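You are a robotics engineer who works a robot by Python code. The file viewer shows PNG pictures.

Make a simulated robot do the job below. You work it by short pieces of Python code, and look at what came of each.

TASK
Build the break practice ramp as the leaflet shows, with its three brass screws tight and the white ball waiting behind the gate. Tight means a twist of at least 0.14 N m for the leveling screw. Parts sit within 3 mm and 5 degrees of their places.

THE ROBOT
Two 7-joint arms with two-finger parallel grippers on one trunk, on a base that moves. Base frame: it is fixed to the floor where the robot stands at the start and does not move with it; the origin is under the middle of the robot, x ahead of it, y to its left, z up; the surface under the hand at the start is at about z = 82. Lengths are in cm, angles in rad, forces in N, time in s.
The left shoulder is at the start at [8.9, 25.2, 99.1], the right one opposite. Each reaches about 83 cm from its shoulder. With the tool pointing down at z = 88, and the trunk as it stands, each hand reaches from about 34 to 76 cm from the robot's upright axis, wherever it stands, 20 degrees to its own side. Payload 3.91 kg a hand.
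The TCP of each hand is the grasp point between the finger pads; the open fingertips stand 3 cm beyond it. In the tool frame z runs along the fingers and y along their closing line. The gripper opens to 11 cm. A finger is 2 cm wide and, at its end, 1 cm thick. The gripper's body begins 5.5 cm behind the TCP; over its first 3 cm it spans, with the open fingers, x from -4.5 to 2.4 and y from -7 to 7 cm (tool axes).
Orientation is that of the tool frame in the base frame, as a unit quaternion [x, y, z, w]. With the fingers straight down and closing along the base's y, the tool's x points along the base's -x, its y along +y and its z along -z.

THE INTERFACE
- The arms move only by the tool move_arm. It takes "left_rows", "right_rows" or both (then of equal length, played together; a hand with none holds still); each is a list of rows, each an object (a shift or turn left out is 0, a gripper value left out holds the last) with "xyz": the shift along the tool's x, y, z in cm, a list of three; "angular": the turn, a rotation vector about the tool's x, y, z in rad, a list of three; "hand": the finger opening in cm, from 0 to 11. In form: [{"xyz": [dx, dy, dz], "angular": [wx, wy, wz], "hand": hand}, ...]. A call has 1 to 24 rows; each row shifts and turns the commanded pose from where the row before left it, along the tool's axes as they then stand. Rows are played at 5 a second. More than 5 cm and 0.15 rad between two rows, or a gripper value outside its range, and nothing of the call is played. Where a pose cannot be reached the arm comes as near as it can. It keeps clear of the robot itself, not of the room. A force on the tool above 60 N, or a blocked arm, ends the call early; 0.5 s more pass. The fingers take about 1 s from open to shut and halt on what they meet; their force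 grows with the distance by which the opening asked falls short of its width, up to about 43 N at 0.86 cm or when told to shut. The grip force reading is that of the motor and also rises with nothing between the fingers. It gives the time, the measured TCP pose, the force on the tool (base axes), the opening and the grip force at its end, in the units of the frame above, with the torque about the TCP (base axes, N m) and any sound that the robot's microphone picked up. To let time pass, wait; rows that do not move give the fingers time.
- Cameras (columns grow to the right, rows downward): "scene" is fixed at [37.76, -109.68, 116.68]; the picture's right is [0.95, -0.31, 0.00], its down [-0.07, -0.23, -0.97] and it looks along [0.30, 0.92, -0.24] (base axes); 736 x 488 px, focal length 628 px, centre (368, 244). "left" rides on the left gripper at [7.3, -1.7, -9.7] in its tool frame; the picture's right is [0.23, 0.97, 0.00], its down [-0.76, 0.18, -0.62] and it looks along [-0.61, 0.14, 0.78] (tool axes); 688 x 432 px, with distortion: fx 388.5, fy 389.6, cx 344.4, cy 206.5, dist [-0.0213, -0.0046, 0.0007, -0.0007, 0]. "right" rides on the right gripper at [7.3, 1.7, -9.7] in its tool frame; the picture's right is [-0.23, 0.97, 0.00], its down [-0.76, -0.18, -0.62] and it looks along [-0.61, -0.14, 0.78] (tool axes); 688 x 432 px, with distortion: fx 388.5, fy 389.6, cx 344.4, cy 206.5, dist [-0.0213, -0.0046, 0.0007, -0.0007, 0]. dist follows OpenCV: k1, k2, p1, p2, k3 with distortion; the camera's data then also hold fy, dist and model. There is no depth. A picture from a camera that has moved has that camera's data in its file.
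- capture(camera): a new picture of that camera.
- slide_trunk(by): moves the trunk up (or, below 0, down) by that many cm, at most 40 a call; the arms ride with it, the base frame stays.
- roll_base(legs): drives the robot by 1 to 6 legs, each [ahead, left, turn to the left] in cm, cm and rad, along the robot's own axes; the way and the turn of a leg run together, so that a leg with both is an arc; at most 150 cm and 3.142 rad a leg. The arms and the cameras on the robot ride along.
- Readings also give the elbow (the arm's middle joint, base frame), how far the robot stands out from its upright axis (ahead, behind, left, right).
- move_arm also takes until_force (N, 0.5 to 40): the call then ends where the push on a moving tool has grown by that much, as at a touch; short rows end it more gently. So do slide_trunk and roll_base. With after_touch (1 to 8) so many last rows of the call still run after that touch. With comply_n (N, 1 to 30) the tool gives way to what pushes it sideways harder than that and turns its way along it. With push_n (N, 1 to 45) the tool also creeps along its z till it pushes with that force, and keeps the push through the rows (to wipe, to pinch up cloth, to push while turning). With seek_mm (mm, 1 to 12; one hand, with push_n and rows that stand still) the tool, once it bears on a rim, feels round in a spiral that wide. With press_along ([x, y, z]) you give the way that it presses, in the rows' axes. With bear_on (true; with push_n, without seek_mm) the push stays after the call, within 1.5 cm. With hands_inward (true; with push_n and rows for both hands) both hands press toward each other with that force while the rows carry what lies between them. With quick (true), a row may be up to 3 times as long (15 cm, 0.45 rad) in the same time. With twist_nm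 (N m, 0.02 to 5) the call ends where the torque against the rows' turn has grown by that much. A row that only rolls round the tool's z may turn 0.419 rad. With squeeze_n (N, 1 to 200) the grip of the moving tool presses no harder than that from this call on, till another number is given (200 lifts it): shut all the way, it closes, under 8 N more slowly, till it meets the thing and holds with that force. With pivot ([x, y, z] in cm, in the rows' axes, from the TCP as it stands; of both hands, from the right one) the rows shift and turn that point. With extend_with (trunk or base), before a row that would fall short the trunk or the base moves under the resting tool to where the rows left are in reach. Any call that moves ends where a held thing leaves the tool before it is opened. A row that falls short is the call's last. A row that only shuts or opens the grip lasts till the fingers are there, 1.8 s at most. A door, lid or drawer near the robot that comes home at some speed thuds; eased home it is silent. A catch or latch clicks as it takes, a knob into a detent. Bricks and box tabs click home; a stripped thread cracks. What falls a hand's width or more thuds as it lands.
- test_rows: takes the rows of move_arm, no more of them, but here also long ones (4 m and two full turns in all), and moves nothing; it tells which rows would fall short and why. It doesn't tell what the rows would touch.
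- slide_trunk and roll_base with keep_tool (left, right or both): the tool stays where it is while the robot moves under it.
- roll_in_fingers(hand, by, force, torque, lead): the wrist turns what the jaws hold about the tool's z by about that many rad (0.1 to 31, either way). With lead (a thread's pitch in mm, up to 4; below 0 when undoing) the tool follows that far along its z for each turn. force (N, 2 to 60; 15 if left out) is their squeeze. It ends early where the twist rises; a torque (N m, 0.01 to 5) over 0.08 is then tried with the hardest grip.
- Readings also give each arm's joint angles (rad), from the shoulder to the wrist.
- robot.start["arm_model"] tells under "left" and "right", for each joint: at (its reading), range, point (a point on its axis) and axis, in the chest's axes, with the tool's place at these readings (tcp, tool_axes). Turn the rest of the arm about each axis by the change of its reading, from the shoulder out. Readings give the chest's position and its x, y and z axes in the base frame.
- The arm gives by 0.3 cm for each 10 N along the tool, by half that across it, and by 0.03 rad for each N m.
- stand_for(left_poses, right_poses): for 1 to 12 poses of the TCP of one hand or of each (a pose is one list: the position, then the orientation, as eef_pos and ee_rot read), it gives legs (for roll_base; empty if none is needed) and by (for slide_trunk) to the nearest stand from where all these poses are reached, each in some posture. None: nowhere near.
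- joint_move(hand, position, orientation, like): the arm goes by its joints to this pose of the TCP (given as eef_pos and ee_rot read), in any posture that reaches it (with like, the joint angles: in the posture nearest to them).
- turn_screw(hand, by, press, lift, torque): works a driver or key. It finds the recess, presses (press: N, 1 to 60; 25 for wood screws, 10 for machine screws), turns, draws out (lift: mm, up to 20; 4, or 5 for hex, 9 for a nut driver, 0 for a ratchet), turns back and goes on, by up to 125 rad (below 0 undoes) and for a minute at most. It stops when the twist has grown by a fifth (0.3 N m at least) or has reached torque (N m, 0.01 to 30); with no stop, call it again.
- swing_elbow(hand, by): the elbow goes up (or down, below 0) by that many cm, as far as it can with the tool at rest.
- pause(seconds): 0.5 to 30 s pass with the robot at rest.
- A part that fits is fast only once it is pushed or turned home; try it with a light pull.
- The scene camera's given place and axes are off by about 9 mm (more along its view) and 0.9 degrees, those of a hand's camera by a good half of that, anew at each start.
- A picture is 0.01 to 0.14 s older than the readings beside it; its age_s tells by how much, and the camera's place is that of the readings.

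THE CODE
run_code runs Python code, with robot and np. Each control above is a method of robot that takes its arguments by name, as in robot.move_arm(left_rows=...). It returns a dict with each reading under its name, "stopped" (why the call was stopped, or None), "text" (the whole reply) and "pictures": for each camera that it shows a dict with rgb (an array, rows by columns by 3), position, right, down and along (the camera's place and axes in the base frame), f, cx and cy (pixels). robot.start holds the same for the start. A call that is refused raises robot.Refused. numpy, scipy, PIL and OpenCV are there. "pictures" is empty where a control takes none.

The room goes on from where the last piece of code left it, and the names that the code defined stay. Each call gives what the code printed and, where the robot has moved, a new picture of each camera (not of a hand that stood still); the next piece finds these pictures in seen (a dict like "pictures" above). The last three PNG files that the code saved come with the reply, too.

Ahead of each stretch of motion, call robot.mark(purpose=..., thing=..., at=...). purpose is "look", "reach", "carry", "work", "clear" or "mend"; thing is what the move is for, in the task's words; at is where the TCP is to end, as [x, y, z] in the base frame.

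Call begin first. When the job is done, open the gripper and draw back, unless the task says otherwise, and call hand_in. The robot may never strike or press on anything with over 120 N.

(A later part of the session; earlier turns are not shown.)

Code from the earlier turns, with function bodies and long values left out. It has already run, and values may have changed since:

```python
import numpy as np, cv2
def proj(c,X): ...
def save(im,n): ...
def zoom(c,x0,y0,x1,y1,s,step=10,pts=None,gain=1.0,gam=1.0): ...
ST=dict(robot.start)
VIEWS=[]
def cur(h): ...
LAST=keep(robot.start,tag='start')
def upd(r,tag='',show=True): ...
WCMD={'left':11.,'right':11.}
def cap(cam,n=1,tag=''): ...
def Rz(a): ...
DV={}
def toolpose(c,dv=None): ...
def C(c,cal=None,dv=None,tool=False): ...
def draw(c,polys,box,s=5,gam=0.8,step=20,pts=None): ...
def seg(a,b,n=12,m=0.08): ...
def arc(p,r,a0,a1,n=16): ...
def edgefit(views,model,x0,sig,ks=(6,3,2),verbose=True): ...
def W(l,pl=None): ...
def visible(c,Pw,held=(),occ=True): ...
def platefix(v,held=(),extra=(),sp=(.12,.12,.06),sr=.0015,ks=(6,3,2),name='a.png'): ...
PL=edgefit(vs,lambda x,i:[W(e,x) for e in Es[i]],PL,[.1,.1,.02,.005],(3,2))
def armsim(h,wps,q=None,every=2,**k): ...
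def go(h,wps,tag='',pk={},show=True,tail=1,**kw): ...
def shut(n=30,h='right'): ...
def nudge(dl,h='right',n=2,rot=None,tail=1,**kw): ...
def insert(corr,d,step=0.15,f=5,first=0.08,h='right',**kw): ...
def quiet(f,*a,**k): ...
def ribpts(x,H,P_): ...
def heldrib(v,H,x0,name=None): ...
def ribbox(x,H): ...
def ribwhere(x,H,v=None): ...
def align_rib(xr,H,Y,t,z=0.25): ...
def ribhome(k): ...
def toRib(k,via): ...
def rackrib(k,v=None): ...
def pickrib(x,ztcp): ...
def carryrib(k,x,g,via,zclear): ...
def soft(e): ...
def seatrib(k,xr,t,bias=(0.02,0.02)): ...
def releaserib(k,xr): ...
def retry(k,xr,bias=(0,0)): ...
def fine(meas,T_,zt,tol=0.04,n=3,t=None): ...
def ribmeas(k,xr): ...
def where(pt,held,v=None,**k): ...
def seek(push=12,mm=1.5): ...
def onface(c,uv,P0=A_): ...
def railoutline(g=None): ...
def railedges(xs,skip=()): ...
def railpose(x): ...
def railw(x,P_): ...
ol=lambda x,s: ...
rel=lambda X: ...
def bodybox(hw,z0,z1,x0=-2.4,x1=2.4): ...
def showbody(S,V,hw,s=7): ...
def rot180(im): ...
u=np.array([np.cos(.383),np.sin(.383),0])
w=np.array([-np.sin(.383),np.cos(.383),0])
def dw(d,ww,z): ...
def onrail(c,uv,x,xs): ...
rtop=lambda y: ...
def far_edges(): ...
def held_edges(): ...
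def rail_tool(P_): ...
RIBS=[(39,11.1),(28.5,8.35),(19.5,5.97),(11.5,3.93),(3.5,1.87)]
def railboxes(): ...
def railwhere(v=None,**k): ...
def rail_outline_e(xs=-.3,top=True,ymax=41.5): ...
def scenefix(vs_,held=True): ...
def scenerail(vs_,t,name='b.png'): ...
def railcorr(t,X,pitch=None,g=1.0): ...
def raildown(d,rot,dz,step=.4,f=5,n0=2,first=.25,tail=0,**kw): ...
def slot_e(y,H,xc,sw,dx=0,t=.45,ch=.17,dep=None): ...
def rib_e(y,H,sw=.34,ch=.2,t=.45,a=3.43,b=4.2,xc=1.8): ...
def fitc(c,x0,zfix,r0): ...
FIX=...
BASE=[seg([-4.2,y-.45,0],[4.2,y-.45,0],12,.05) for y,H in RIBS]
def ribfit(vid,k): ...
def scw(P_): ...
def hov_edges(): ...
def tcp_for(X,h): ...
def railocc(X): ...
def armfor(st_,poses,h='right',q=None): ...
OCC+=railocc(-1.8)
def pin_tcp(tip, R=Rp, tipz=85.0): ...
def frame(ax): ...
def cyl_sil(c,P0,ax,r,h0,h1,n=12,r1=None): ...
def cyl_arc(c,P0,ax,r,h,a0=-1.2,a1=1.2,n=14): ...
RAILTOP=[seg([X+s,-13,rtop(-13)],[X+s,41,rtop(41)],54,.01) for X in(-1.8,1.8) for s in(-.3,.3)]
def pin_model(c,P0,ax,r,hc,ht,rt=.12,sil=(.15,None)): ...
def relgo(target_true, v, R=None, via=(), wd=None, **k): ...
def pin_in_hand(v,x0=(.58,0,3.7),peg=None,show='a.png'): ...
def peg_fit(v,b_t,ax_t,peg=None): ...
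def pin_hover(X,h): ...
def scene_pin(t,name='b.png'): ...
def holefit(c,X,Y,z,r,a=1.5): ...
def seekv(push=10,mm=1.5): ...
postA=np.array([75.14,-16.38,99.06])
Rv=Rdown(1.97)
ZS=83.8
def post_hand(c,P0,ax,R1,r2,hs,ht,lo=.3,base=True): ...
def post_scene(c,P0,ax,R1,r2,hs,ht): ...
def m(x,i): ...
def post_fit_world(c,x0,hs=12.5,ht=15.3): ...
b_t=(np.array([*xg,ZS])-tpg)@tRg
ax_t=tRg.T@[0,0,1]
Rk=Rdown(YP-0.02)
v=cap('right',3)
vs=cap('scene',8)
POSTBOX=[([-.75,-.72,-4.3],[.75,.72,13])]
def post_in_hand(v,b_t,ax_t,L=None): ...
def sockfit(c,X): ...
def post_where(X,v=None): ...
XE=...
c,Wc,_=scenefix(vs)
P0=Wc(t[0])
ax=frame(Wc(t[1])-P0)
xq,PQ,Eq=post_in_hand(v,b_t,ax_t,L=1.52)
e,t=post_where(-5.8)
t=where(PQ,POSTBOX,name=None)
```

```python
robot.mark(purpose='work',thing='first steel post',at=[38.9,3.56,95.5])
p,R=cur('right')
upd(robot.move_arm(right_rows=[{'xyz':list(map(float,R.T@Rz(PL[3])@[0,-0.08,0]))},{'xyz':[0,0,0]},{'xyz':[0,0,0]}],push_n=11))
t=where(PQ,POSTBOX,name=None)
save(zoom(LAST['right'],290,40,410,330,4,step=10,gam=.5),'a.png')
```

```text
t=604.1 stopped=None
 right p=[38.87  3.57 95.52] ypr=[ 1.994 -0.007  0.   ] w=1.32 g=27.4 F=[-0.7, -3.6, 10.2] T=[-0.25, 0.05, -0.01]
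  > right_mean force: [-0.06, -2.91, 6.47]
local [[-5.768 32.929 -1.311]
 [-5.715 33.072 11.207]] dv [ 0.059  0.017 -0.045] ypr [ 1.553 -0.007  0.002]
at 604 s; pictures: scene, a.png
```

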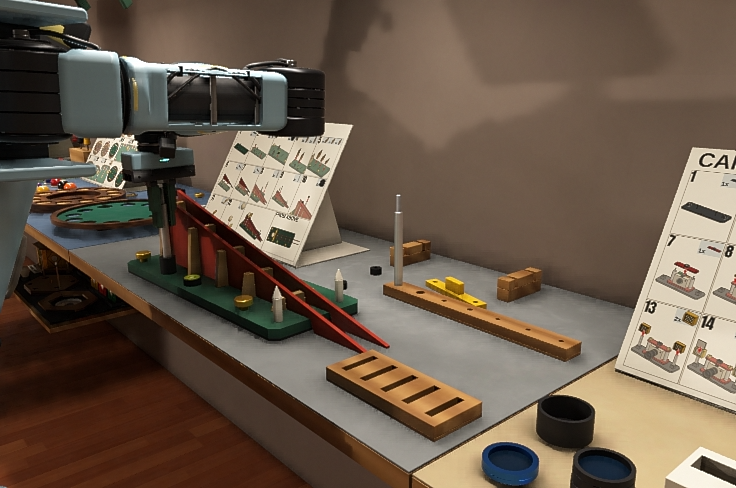

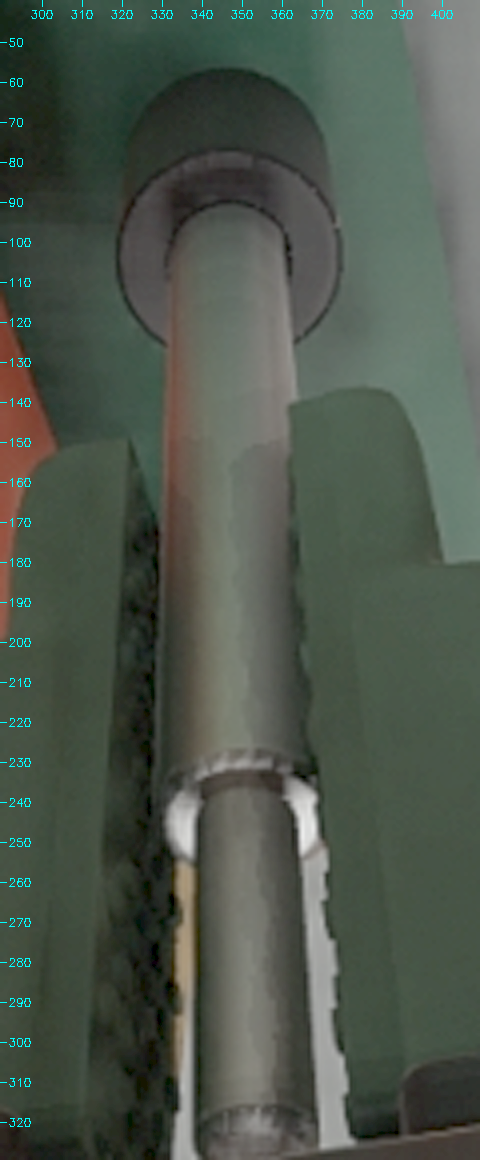

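```python
p0,R0=cur('right')
robot.mark(purpose='clear',thing='first steel post',at=[float(p0[0]),float(p0[1]),104])
upd(robot.move_arm(right_rows=[{'hand':2.8}])); WCMD['right']=2.8
robot.mark(purpose='reach',thing='second steel post',at=[75.2,-16.4,95])
p0,R0=cur('right')
wps=[(p0+[0,0,10],Rk,2.8),(postA+[0,0,6.5],Rv,3.4),(postA+[0,0,4.1],Rv,3.4)]
go('right',wps,pk=dict(v=4.0,rnd=2.0),tail=1)
v=cap('right',3); vs=cap('scene',6); quiet(platefix,v,(),extra=XE,name=None); c=C(v); print(DV[v['id']]); VPA=v
x,Em=post_fit_world(c,(75.2,-16.4))
save(draw(c,Em,(230,0,460,330),4,step=20,gam=.7),'a.png')
```

```text
t=605.5 stopped=None
 right p=[38.89  3.6  95.54] ypr=[ 1.991 -0.008  0.002] w=2.79 g=0.0 F=[-0.1, 0.3, -0.3] T=[0.06, 0.0, -0.02]
  > right_mean force: [-0.07, -0.47, 0.33]
t=609.3 stopped=None
 right p=[ 75.29 -16.55 102.82] ypr=[1.969 0.005 0.003] w=3.42 g=0.0 F=[0.1, 0.3, 0.9] T=[0.02, -0.01, -0.02]
  q [1.974, 0.941, -1.382, 1.428, 1.541, -1.742, -0.885] elbow [58.71, -41.93, 116.65]
[-0.05   0.14  -0.196  0.001 -0.     0.001]
edgefit [ 75.205 -16.428   0.      0.004] sd [0.012 0.017 0.001 0.002] med px 0.24 out 0.04 n 84
at 609 s; pictures: scene, right, a.png
```

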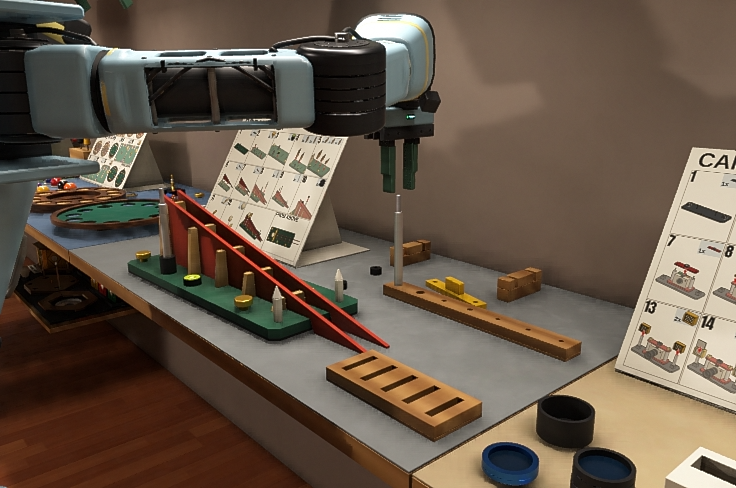

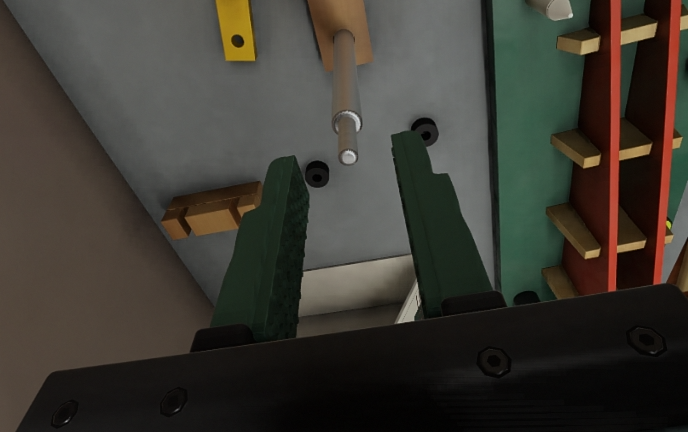

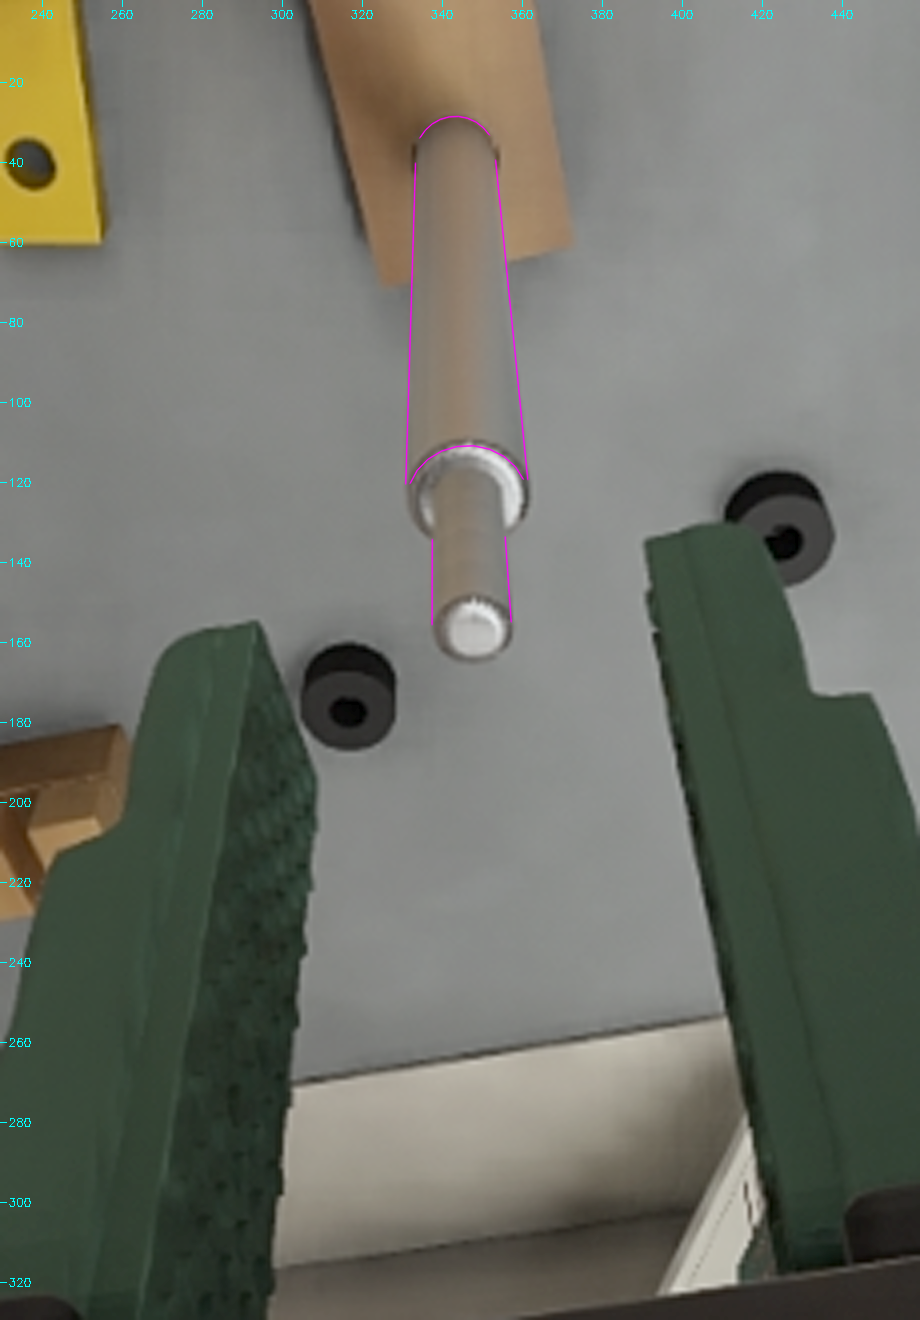

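```python
gP=np.array([x[0],x[1]+.02,95.0])
relgo(gP,v,Rv,via=[gP+[0,0,4]],pk=dict(v=2.2),tail=1)
v1=cap('right',3); quiet(platefix,v1,(),extra=XE,name=None); c=C(v1); tp,tR=toolpose(v1)
x,Em=post_fit_world(c,gP[:2]); pt=(np.array([[x[0],x[1],ZS],[x[0]+11*x[2],x[1]+11*x[3],ZS+11]])-tp)@tR; print(DV[v1['id']],'post in tool',pt)
if abs(pt[1,1])<.14 and abs(pt[1,0])<.4:
    shut(30); vg=cap('right',3)
    quiet(platefix,vg,(),extra=XE,name=None); cg=C(vg); tpg,tRg=toolpose(vg)
    xg=edgefit([cg],lambda x,i:[cyl_arc(cg,[x[0],x[1],ZS],[0,0,1],.70,0,-1,1,10)],x[:2],[.1,.1],(3,2,1.5))
    b_t=(np.array([*xg,ZS])-tpg)@tRg; ax_t=tRg.T@[0,0,1]; print(b_t,ax_t)
    robot.mark(purpose='carry',thing='second steel post',at=[float(a) for a in W([5.8,33,11.4])])
    p0,R0=cur('right'); hv=W([5.8,33,3+0.9+b_t[2]+1.52])
    wps=[(p0+[0,0,4],R0,None),(dw(57,-33,103),Rv,None),(hv+[0,0,2.5],Rk,None),(hv,Rk,None)]
    go('right',wps,pk=dict(v=3.6,rnd=2),tail=2)
    v=cap('right',3); vs=cap('scene',6)
    OCC.append(([-6.5,32.3,0],[-5.1,33.7,12.7]))
    xq,PQ,Eq=post_in_hand(v,b_t,ax_t,L=1.52); print(PQ)
    e,t=post_where(5.8,v)
```

```text
t=610.8 stopped=None
 right p=[ 74.94 -16.56  94.89] ypr=[ 1.969 -0.001 -0.003] w=3.42 g=0.0 F=[-0.7, -0.6, 0.2] T=[0.03, 0.01, 0.0]
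  q [1.85, 0.958, -1.435, 1.459, 1.484, -1.578, -0.876] elbow [57.89, -42.39, 113.9]
edgefit [ 75.185 -16.458  -0.001   0.007] sd [0.008 0.015 0.001 0.001] med px 0.20 out 0.04 n 82
[ 0.092  0.015 -0.14   0.001 -0.001 -0.   ] post in tool [[-0.021 -0.131 10.95 ]
 [-0.09  -0.198 -0.05 ]]
at 611 s; pictures: scene, right
```

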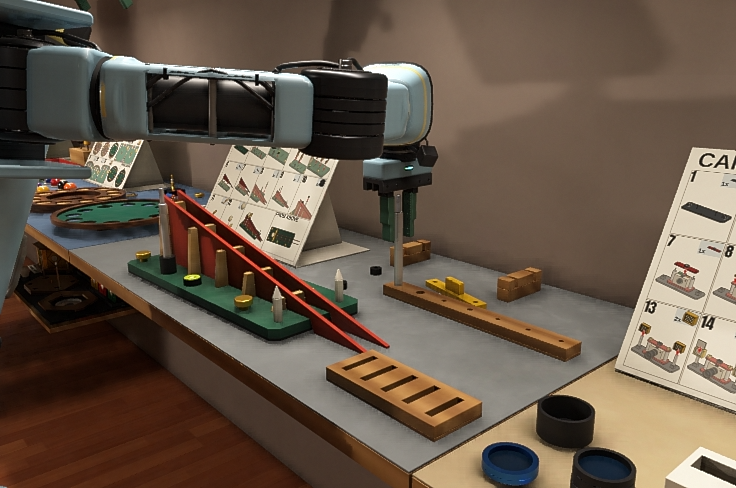

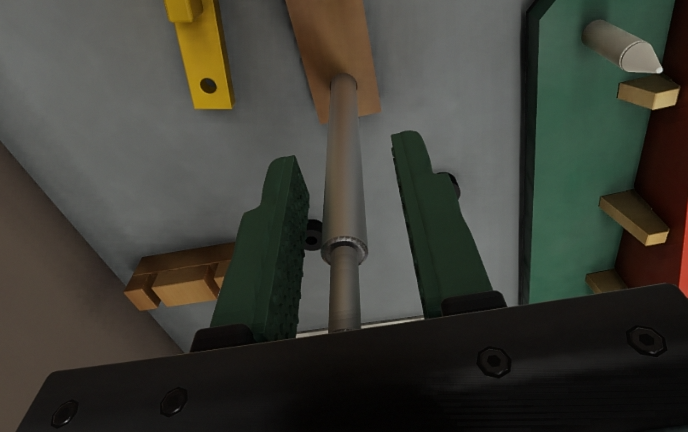

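```python
upd(robot.move_arm(right_rows=[{'xyz':[0,-0.13,0],'hand':2.6},{'hand':0}],squeeze_n=30)); WCMD['right']=0
vg=cap('right',3)
quiet(platefix,vg,(),extra=XE,name=None); cg=C(vg); tpg,tRg=toolpose(vg)
xg=edgefit([cg],lambda x,i:[cyl_arc(cg,[x[0],x[1],ZS],[0,0,1],.70,0,-1,1,10)],x[:2],[.1,.1],(3,2,1.5))
b_t=(np.array([*xg,ZS])-tpg)@tRg; ax_t=tRg.T@[0,0,1]; print(b_t,ax_t)
if np.hypot(*ST['right_wrist_force'][:2])<6 and 1.2<ST['right_gripper_width']<1.5:
    robot.mark(purpose='carry',thing='second steel post',at=[float(a) for a in W([5.8,33,11.2])])
    p0,R0=cur('right'); hv=W([5.8,33,3+0.9+b_t[2]+1.52])
    wps=[(p0+[0,0,4],R0,None),(dw(57,-33,103),Rv,None),(hv+[0,0,2.5],Rk,None),(hv,Rk,None)]
    go('right',wps,pk=dict(v=3.6,rnd=2),tail=2)
    v=cap('right',3); vs=cap('scene',6)
    OCC.append(([-6.5,32.3,0],[-5.1,33.7,12.7]))
    xq,PQ,Eq=post_in_hand(v,b_t,ax_t,L=1.52); print(PQ)
    e,t=post_where(5.8,v)
```

```text
t=611.9 stopped=None
 right p=[ 75.15 -16.47  95.04] ypr=[ 1.969 -0.001 -0.003] w=1.31 g=27.1 F=[0.0, -0.1, 0.1] T=[-0.01, -0.02, 0.02]
edgefit [ 75.143 -16.442] sd [0.024 0.017] med px 0.41 out 0.00 n 10
[-0.045  0.091 11.03 ] [ 0.    -0.005 -1.   ]
t=615.2 stopped=None
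 right p=[ 49.23   8.5  100.38] ypr=[ 1.987  0.001 -0.002] w=1.31 g=26.7 F=[-0.9, -0.3, 0.0] T=[-0.01, 0.01, -0.02]
  > right_mean force: [0.13, 0.21, -0.5]
  q [1.962, 0.309, -1.452, 1.637, 1.552, -1.682, -0.059] elbow [56.89, -21.14, 116.08]
edgefit [-0.048 -0.094  0.     0.003  0.694  1.519] sd [0.016 0.009 0.002 0.002 0.007 0.01 ] med px 0.17 out 0.00 n 44
[[-0.094  0.    12.548]
 [-0.09  -0.02   0.03 ]]
local [[ 5.841 33.209  3.676]
 [ 5.875 33.182 16.195]] dv [ 0.138  0.126 -0.155] ypr [1.548 0.002 0.001]
edgefit [ 5.811 32.977  0.76   1.402] sd [0.01  0.013 0.012 0.009] med px 0.15 out 0.08 n 38
error [-0.03  -0.233] height 0.676485018809927
at 615 s; pictures: scene, right, b.png, a.png
```

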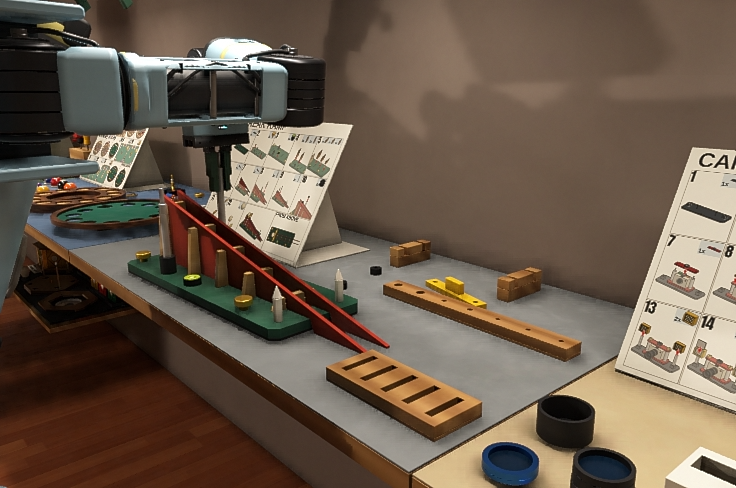

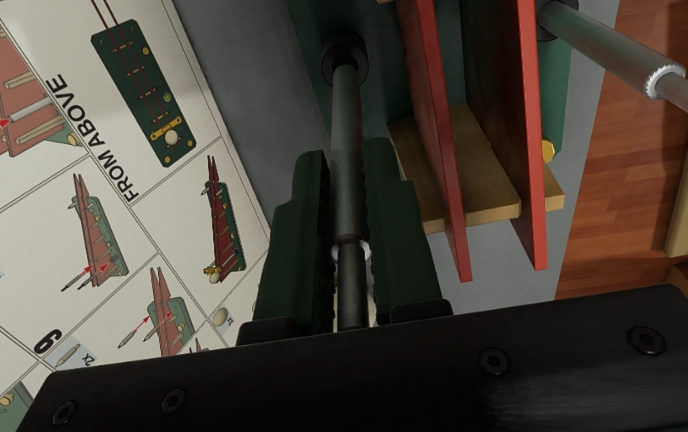

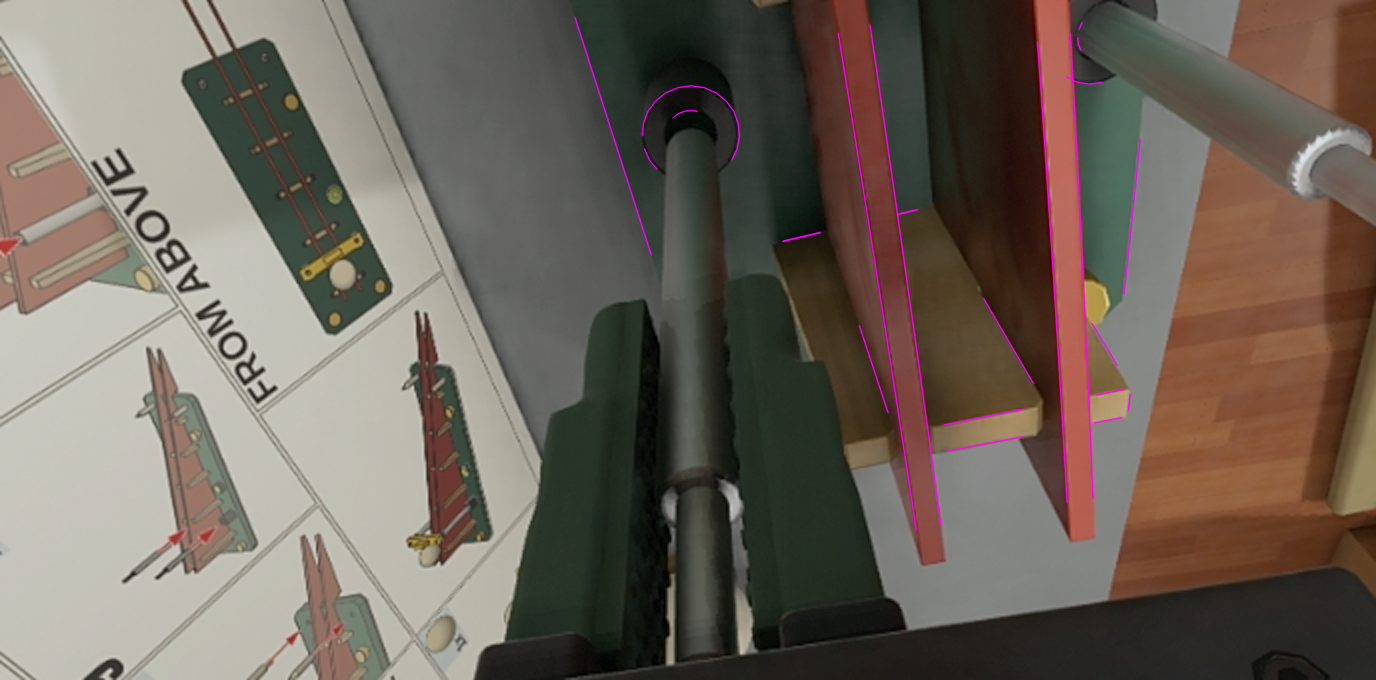

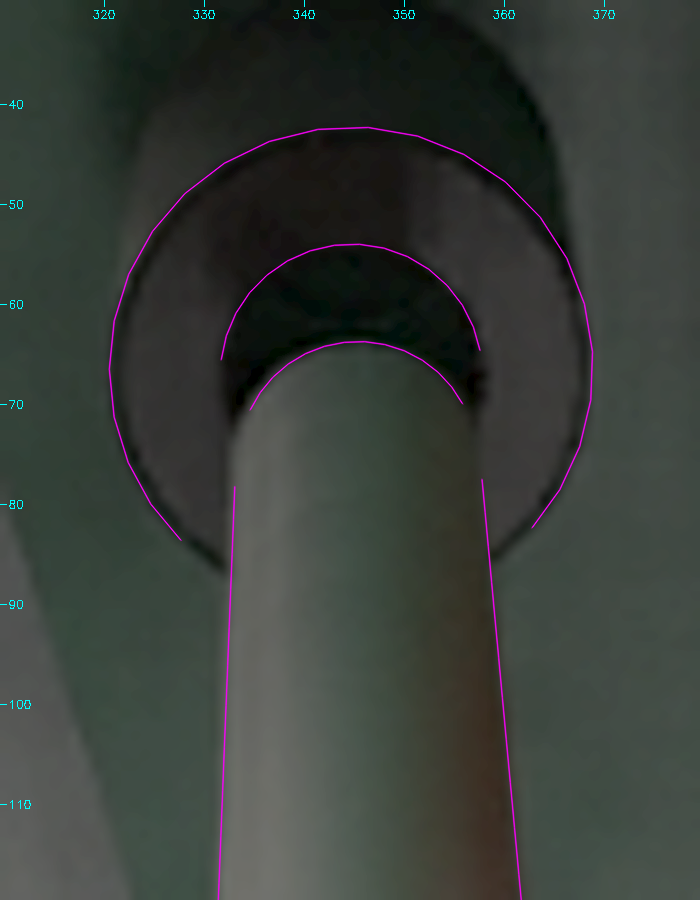

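```python
nudge([-0.02,-0.19,-0.4],n=1,tail=2)
e,t=post_where(5.8)
```

```text
t=615.9 stopped=None
 right p=[ 49.56   8.29 100.07] ypr=[ 1.987 -0.001 -0.003] w=1.31 g=26.7 F=[0.1, -0.1, -0.4] T=[-0.03, -0.01, 0.0]
  > right_mean force: [0.29, -0.64, -0.84]
local [[ 5.939 32.942  3.372]
 [ 5.974 32.931 15.891]] dv [ 0.005  0.151 -0.15 ] ypr [1.548 0.    0.001]
edgefit [ 5.802 32.96   0.75   1.4  ] sd [0.01  0.015 0.013 0.009] med px 0.31 out 0.15 n 39
error [-0.136  0.018] height 0.37196787449747104
at 616 s; pictures: scene, right, b.png, a.png
```

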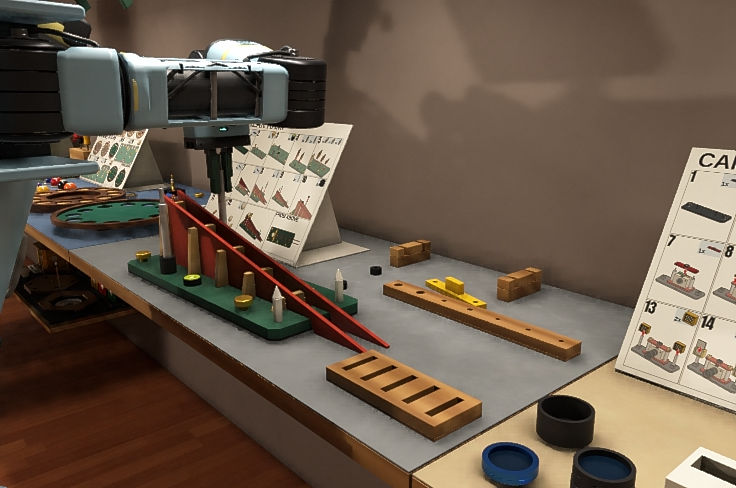

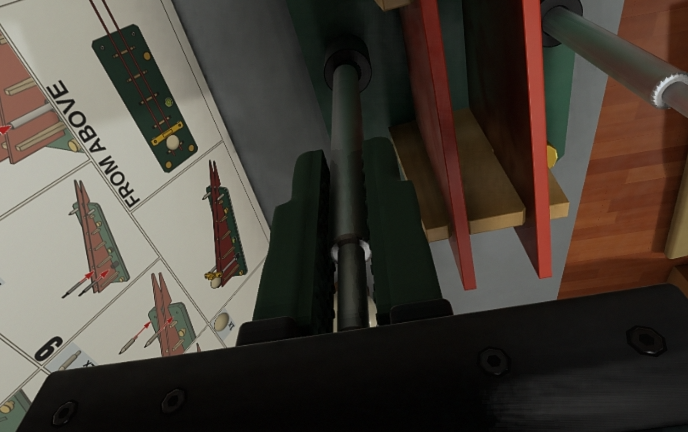

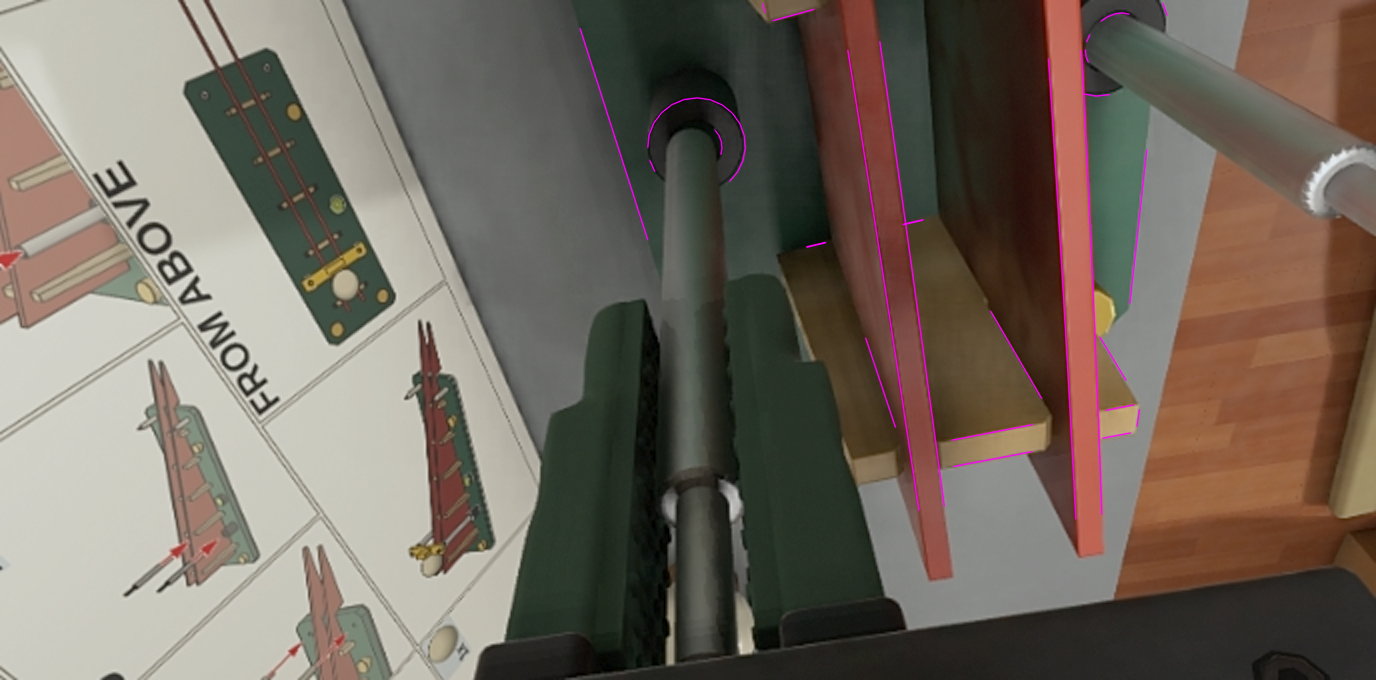

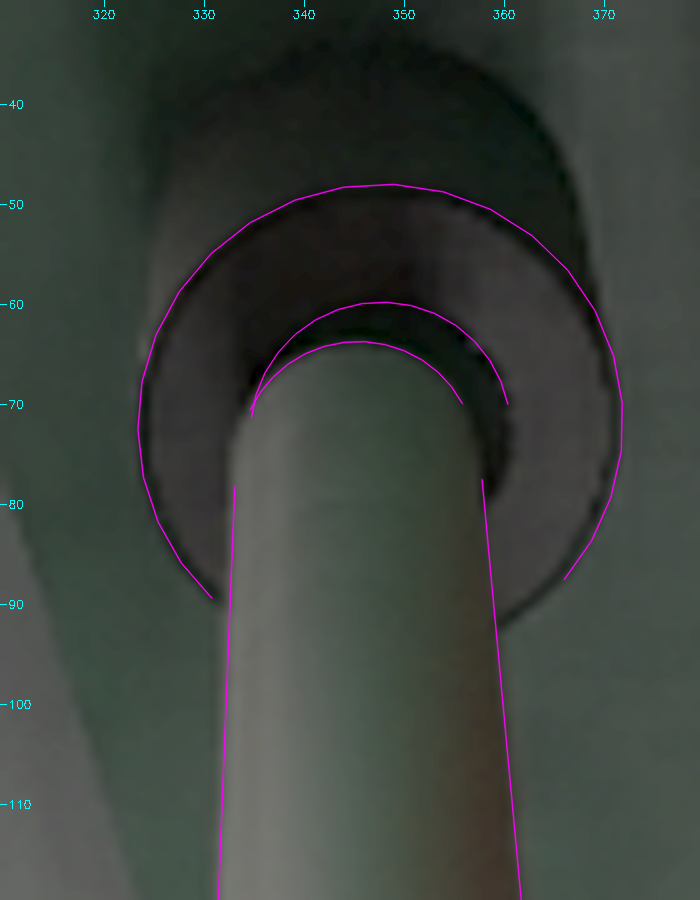

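```python
insert([-0.10,0.0],4.85,step=.215,f=5,first=.03)
t=where(PQ,POSTBOX,name=None)
```

```text
t=621.0 stopped=None
 right p=[49.4   8.4  95.15] ypr=[ 1.987 -0.002 -0.001] w=1.31 g=27.2 F=[0.0, -0.2, -1.0] T=[0.02, -0.04, 0.02]
local [[ 5.824 32.987 -1.442]
 [ 5.855 32.992 11.077]] dv [ 0.031  0.046 -0.043] ypr [ 1.549 -0.001  0.001]
at 621 s; pictures: scene, right
```

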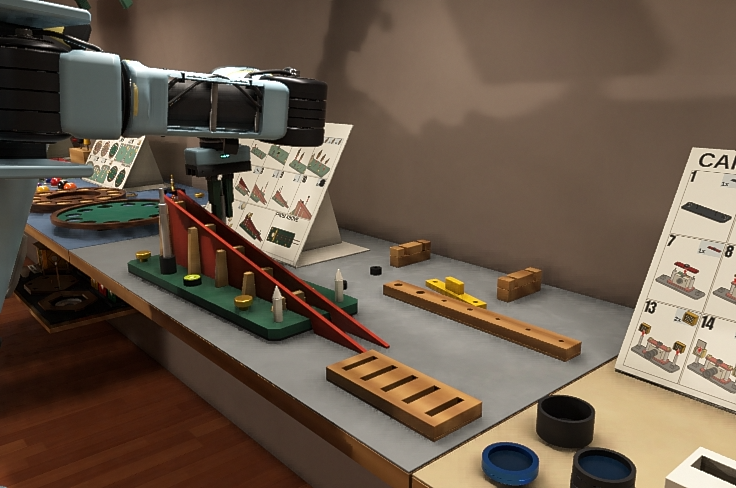

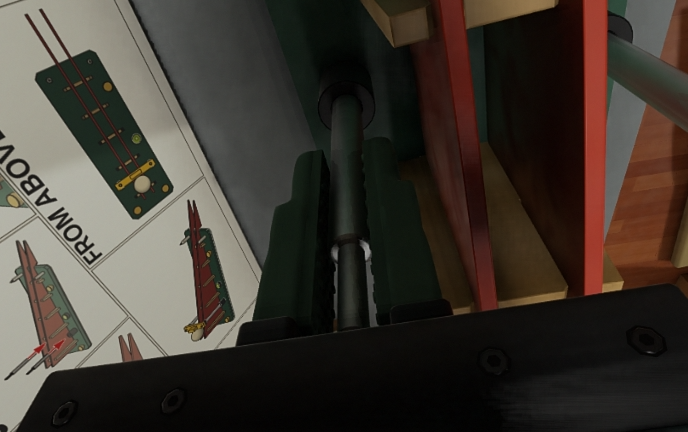

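```python
robot.mark(purpose='work',thing='second steel post',at=[49.4,8.4,94.9])
upd(robot.move_arm(right_rows=[{'xyz':[0,0,0]}]*3,push_n=10))
v=cap('right',3); t=where(PQ,POSTBOX,v,name=None)
vs=cap('scene',8); c,Wc,_=scenefix(vs)
top=t[0,2]+16.82
P0=Wc([-5.8,33,0])
save(draw(c,[cyl_arc(c,P0,[0,0,1],.69,top-2.8,-1.5,1.5),cyl_arc(c,P0,[0,0,1],.39,top,0,6.28),Wc(arc([-5.8,33,3],1.41,0,2*np.pi,24))],(145,180,190,275),10,step=10,gam=.6),'c.png')
print('top',top)
```

```text
t=621.8 stopped=None
 right p=[49.42  8.41 95.14] ypr=[ 1.987 -0.001 -0.003] w=1.31 g=27.3 F=[-0.3, -1.1, 11.1] T=[-0.08, 0.01, 0.03]
  > right_mean force: [-0.18, -0.37, 8.43]
local [[ 5.849 32.997 -1.457]
 [ 5.858 32.989 11.062]] dv [ 0.015  0.035 -0.049] ypr [ 1.549  0.    -0.001]
edgefit [-0.119 -0.243  0.199  0.002 -0.002  0.004] sd [0.013 0.078 0.023 0.001 0.001 0.001] med px 0.35 out 0.12 n 589
top 15.362860128577857
at 622 s; pictures: scene, c.png
```

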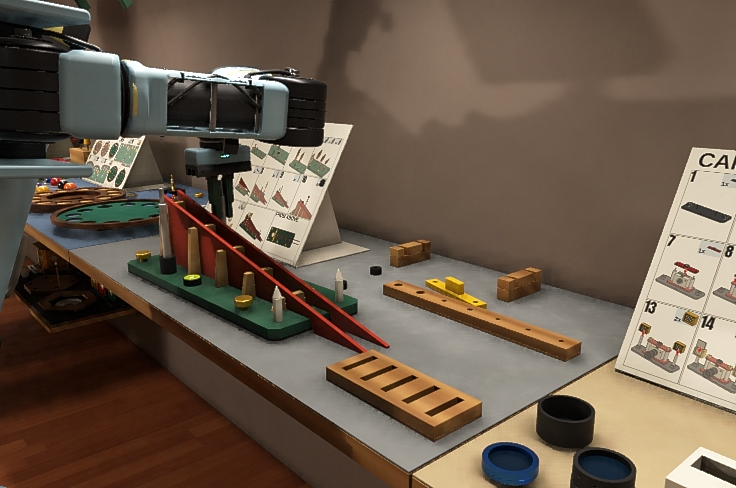

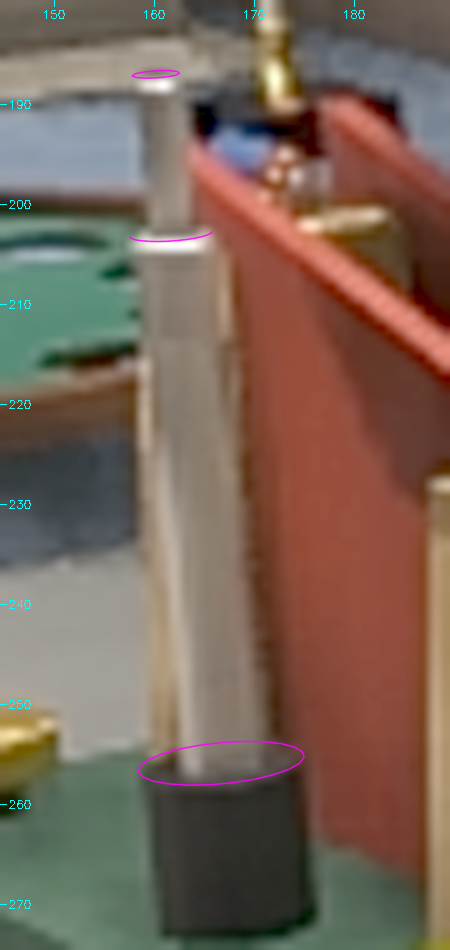

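```python
p0,R0=cur('right')
robot.mark(purpose='clear',thing='second steel post',at=[float(p0[0]),float(p0[1]),104])
upd(robot.move_arm(right_rows=[{'hand':2.8}])); WCMD['right']=2.8
OCC.append(([5.1,32.3,0],[6.5,33.7,12.7]))
col1=np.array([66.96,-9.79,83.3]); col2=np.array([75.41,-4.11,83.3])
robot.mark(purpose='reach',thing='first black collar',at=[66.96,-9.79,85.3])
p0,R0=cur('right')
wps=[(p0+[0,0,9.5],Rk,2.8),(p0+[0,0,9.8]+3*u-5*w,Rk,3.2),(col1+[0,0,11],Rk,4.2),(col1+[0,0,5.8],Rk,4.2)]
armsim('right',wps)
go('right',wps,pk=dict(v=3.8,rnd=2.0),tail=1)
v=cap('right',3); quiet(platefix,v,(),extra=XE,name='b.png'); c=C(v); print(DV[v['id']])
save(zoom(v,280,60,420,200,7,step=10,gam=.55,pts=proj(c,np.array([col1,col1-[0,0,1.2]]))),'a.png')
```

```text
t=622.8 stopped=None
 right p=[49.44  8.41 95.14] ypr=[ 1.987 -0.002 -0.001] w=2.82 g=0.0 F=[1.0, 0.6, -0.1] T=[-0.02, -0.01, -0.01]
  > right_mean force: [0.01, 0.05, -0.05]
[49.4  8.4 96.8] elbow [ 57.1 -21.4 113.9] [ 1.9   0.31 -1.48  1.64  1.49 -1.64 -0.07] 0.0
[ 49.9   8.1 103.7] elbow [ 57.2 -21.4 117.5] [ 2.    0.31 -1.41  1.62  1.59 -1.74 -0.08] 0.0
[ 55.2   3.6 104. ] elbow [ 58.8 -26.5 117.4] [ 2.    0.47 -1.39  1.66  1.6  -1.75 -0.2 ] 0.0
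[ 60.   -1.8 100.1] elbow [ 59.5 -32.4 115.3] [ 1.93  0.65 -1.41  1.71  1.54 -1.7  -0.34] 0.0
[64.7 -7.2 96.1] elbow [ 59.2 -37.6 113.7] [ 1.86  0.8  -1.44  1.7   1.49 -1.62 -0.5 ] 0.0
[67.  -9.8 90.7] elbow [ 58.7 -39.5 111.7] [ 1.78  0.86 -1.47  1.65  1.43 -1.52 -0.59] 0.0
[67.  -9.8 89.1] elbow [ 58.6 -39.4 111.1] [ 1.75  0.85 -1.48  1.64  1.41 -1.49 -0.6 ] 0.0
t=625.9 stopped=None
 right p=[67.01 -9.9  88.64] ypr=[ 1.998  0.008 -0.002] w=4.20 g=0.1 F=[0.3, 1.0, 1.0] T=[0.0, 0.02, 0.01]
  q [1.733, 0.855, -1.477, 1.639, 1.4, -1.478, -0.613] elbow [58.45, -39.63, 110.72]
[ 0.011  0.13  -0.199  0.    -0.001 -0.001]
at 626 s; pictures: scene, right, b.png, a.png
```

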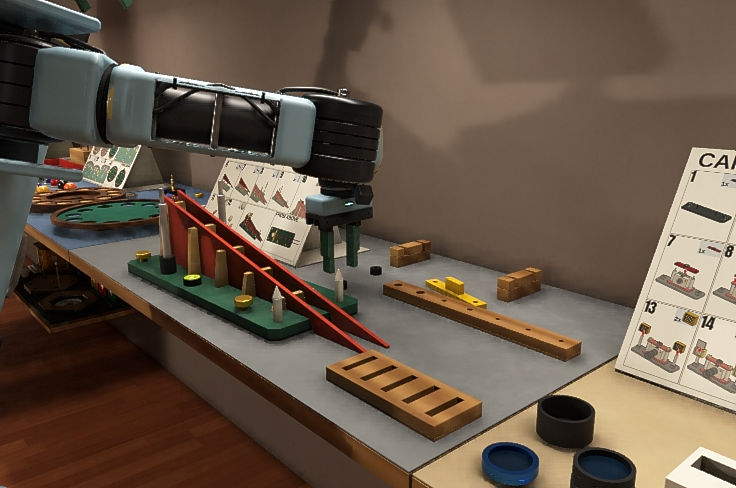

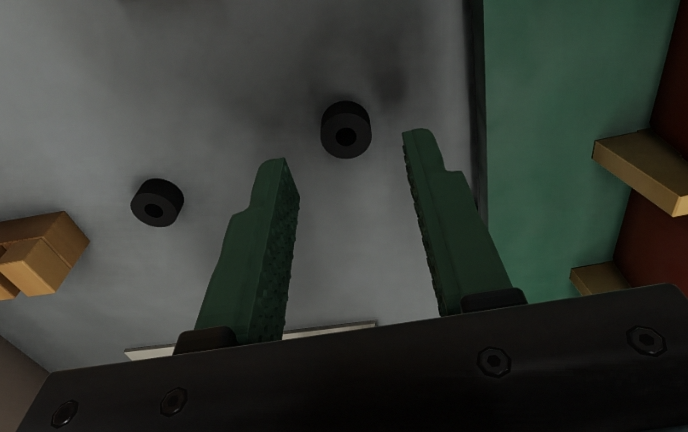

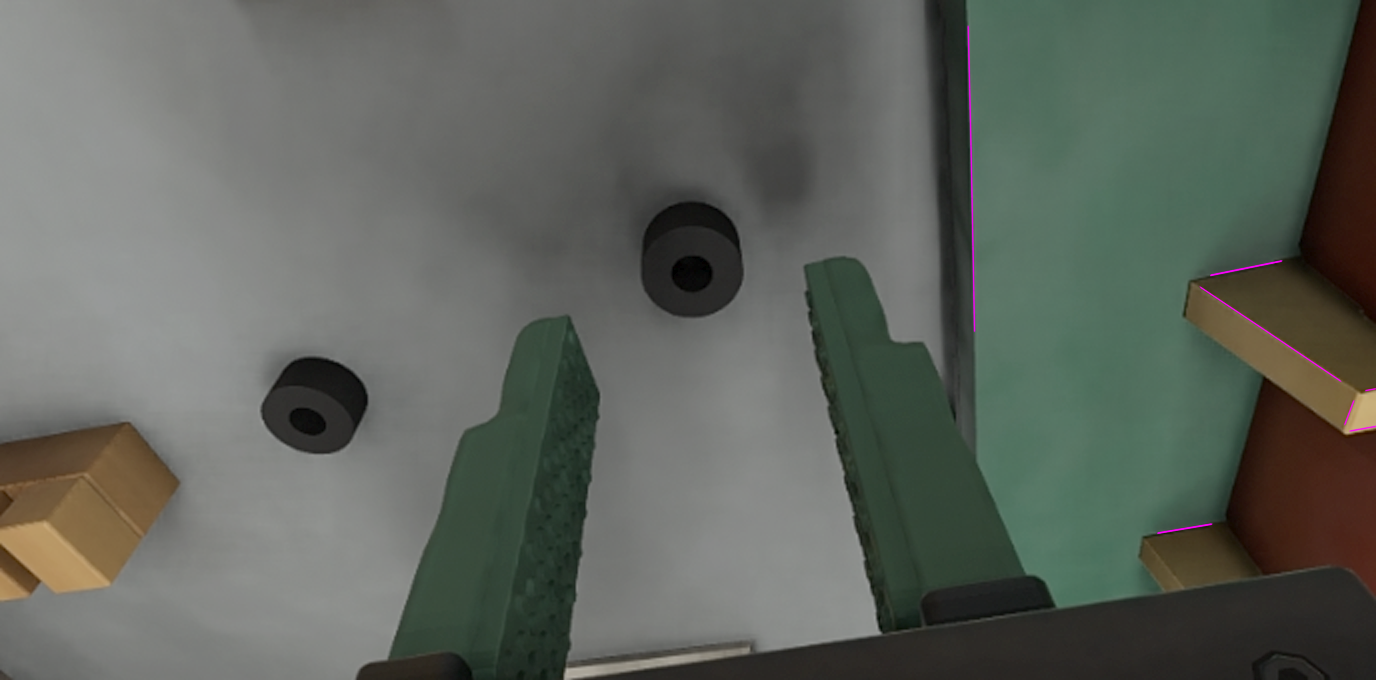

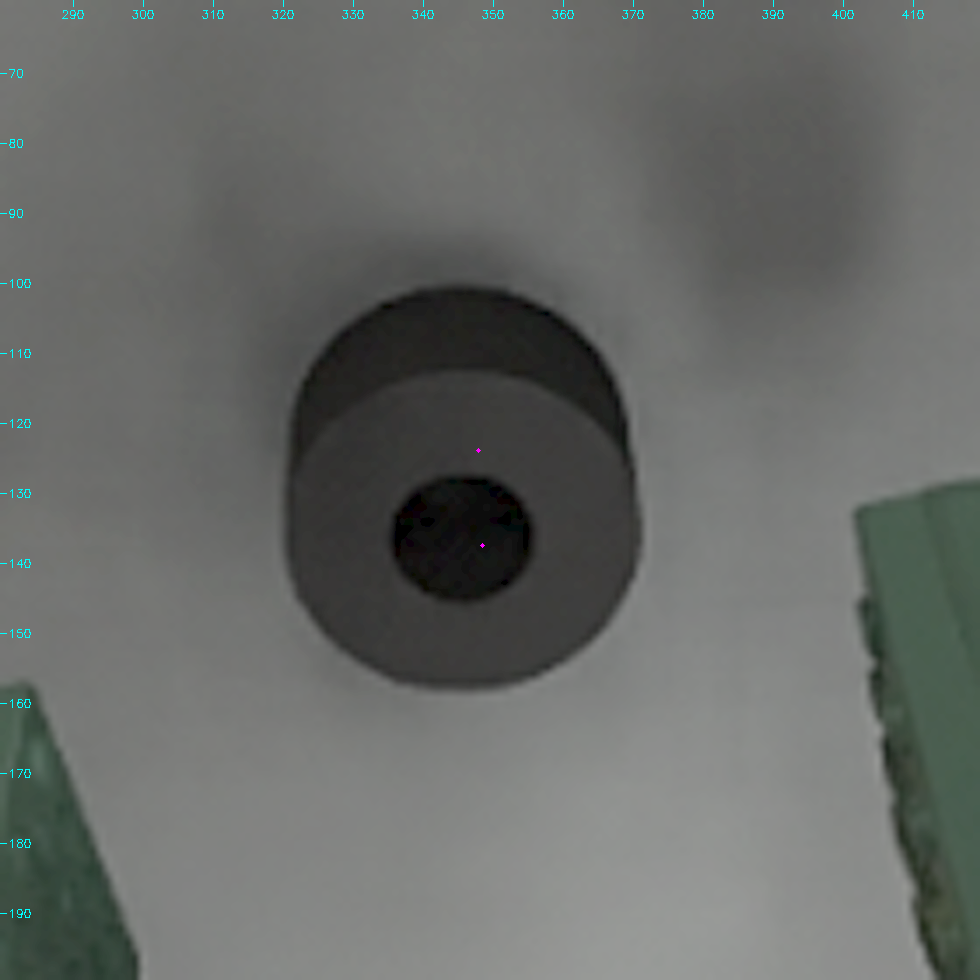

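```python
def collar_model(c,P0,ax,R_,r_,h,full=True):
    # P0 = centre of the top face
    E=[cyl_arc(c,P0,ax,r_,0,0,2*np.pi*15/16,16),cyl_arc(c,P0,ax,R_,-h,-1.2,1.2,12),cyl_arc(c,P0,ax,R_,0,-1.0,1.0,10),cyl_arc(c,P0,ax,R_,0,np.pi-1.3,np.pi+1.3,12)]
    return E
VC1=v
cands=[vv for vv in VIEWS[-30:] if vv['cam']=='right' and vv['id'] in DV]
for nm,cc in (('col1',col1),('col2',col2)):
    cs_=[C(vv) for vv in cands]
    cs_=[c_ for c_ in cs_ if visible(c_,arc(cc,1.3,0,6,8),[([-.8,-.8,-5],[.8,.8,13])] if c_['w']<2 else ()).all() and np.linalg.norm(c_['position']-cc)<32]
    print(nm,[c_['id'] for c_ in cs_])
    x=edgefit(cs_,lambda x,i:collar_model(cs_[i],x[:3],[0,0,1],*x[3:6]),[cc[0]+.1,cc[1],83.3,1.05,.43,1.15],[.2,.2,.2,.1,.05,.2],(4,2,1.5))
c=C(v)
xc=edgefit([c],lambda x,i:collar_model(c,[x[0],x[1],83.2],[0,0,1],*x[2:5]),[col1[0]+.1,col1[1],1.05,.43,1.15],[.2,.2,.1,.05,.2],(4,2,1.5))
hb=edgefit([c],lambda x,i:[W(seg([8.5,9,-x[0]],[8.5,16,-x[0]],20))],[1.9],[.3],(4,2,1.5))
```

```text
col1 [168]
edgefit [67.084 -9.811 83.295  1.077  0.433  1.155] sd [0.022 0.095 0.171 0.014 0.009 0.037] med px 0.06 out 0.00 n 50
col2 [139, 140, 168]
edgefit [75.551 -3.863 83.016  1.096  0.437  1.178] sd [0.009 0.017 0.012 0.008 0.008 0.013] med px 0.19 out 0.00 n 150
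edgefit [67.072 -9.759  1.084  0.436  1.162] sd [0.007 0.007 0.007 0.008 0.035] med px 0.06 out 0.00 n 50
edgefit [2.817] sd [0.038] med px 0.43 out 0.00 n 20
at 626 s; pictures: none, as the robot has not moved
```

```python
gC=np.array([67.06,-9.72,85.2])
relgo(gC,v,Rk,pk=dict(v=1.2),tail=2,until_force=4)
v1=cap('right',3); quiet(platefix,v1,(),extra=XE,name=None); print(DV[v1['id']])
def collar_in_hand(v,x0=(0,0,2.1),arcs=None,R_=1.1,sz=.3,show='a.png'):
    ct=C(v,tool=True)
    def m(x,i):
        ax=[x[3],x[4],-1]; P0=x[:3]
        a=arcs or 1.3
        return [cyl_arc(ct,P0,ax,x[5],0,0,2*np.pi*15/16,16),cyl_arc(ct,P0,ax,R_,-1.2,-min(a,1.1),min(a,1.1),12),cyl_arc(ct,P0,ax,R_,0,-min(a,1.0),min(a,1.0),10),cyl_arc(ct,P0,ax,R_,0,np.pi-a,np.pi+a,12)]
    x=edgefit([ct],m,[*x0,0,0,.437],[.2,.2,sz,.004,.004,.02],(6,3,1.5))
    if show: save(draw(ct,m(x,0),(290,100,410,220),8,step=10,gam=.5),show)
    return x
xi=collar_in_hand(v1); tp,tR=toolpose(v1); print('top world',tp+tR@xi[:3])
```

```text
t=627.8 stopped=None
 right p=[67.07 -9.74 85.34] ypr=[ 1.989 -0.008 -0.003] w=4.20 g=0.1 F=[-0.5, -0.5, -0.8] T=[0.01, 0.02, 0.01]
  > right_mean force: [0.26, 0.0, -0.16]
  q [1.682, 0.827, -1.494, 1.599, 1.354, -1.433, -0.607] elbow [57.83, -38.35, 109.36]
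[ 0.033  0.146  0.019 -0.     0.    -0.   ]
edgefit [0.076 0.049 2.279 0.001 0.    0.447] sd [0.03  0.008 0.047 0.004 0.004 0.007] med px 0.11 out 0.00 n 50
top world [67.102 -9.697 83.081]
at 628 s; pictures: scene, right, a.png
```

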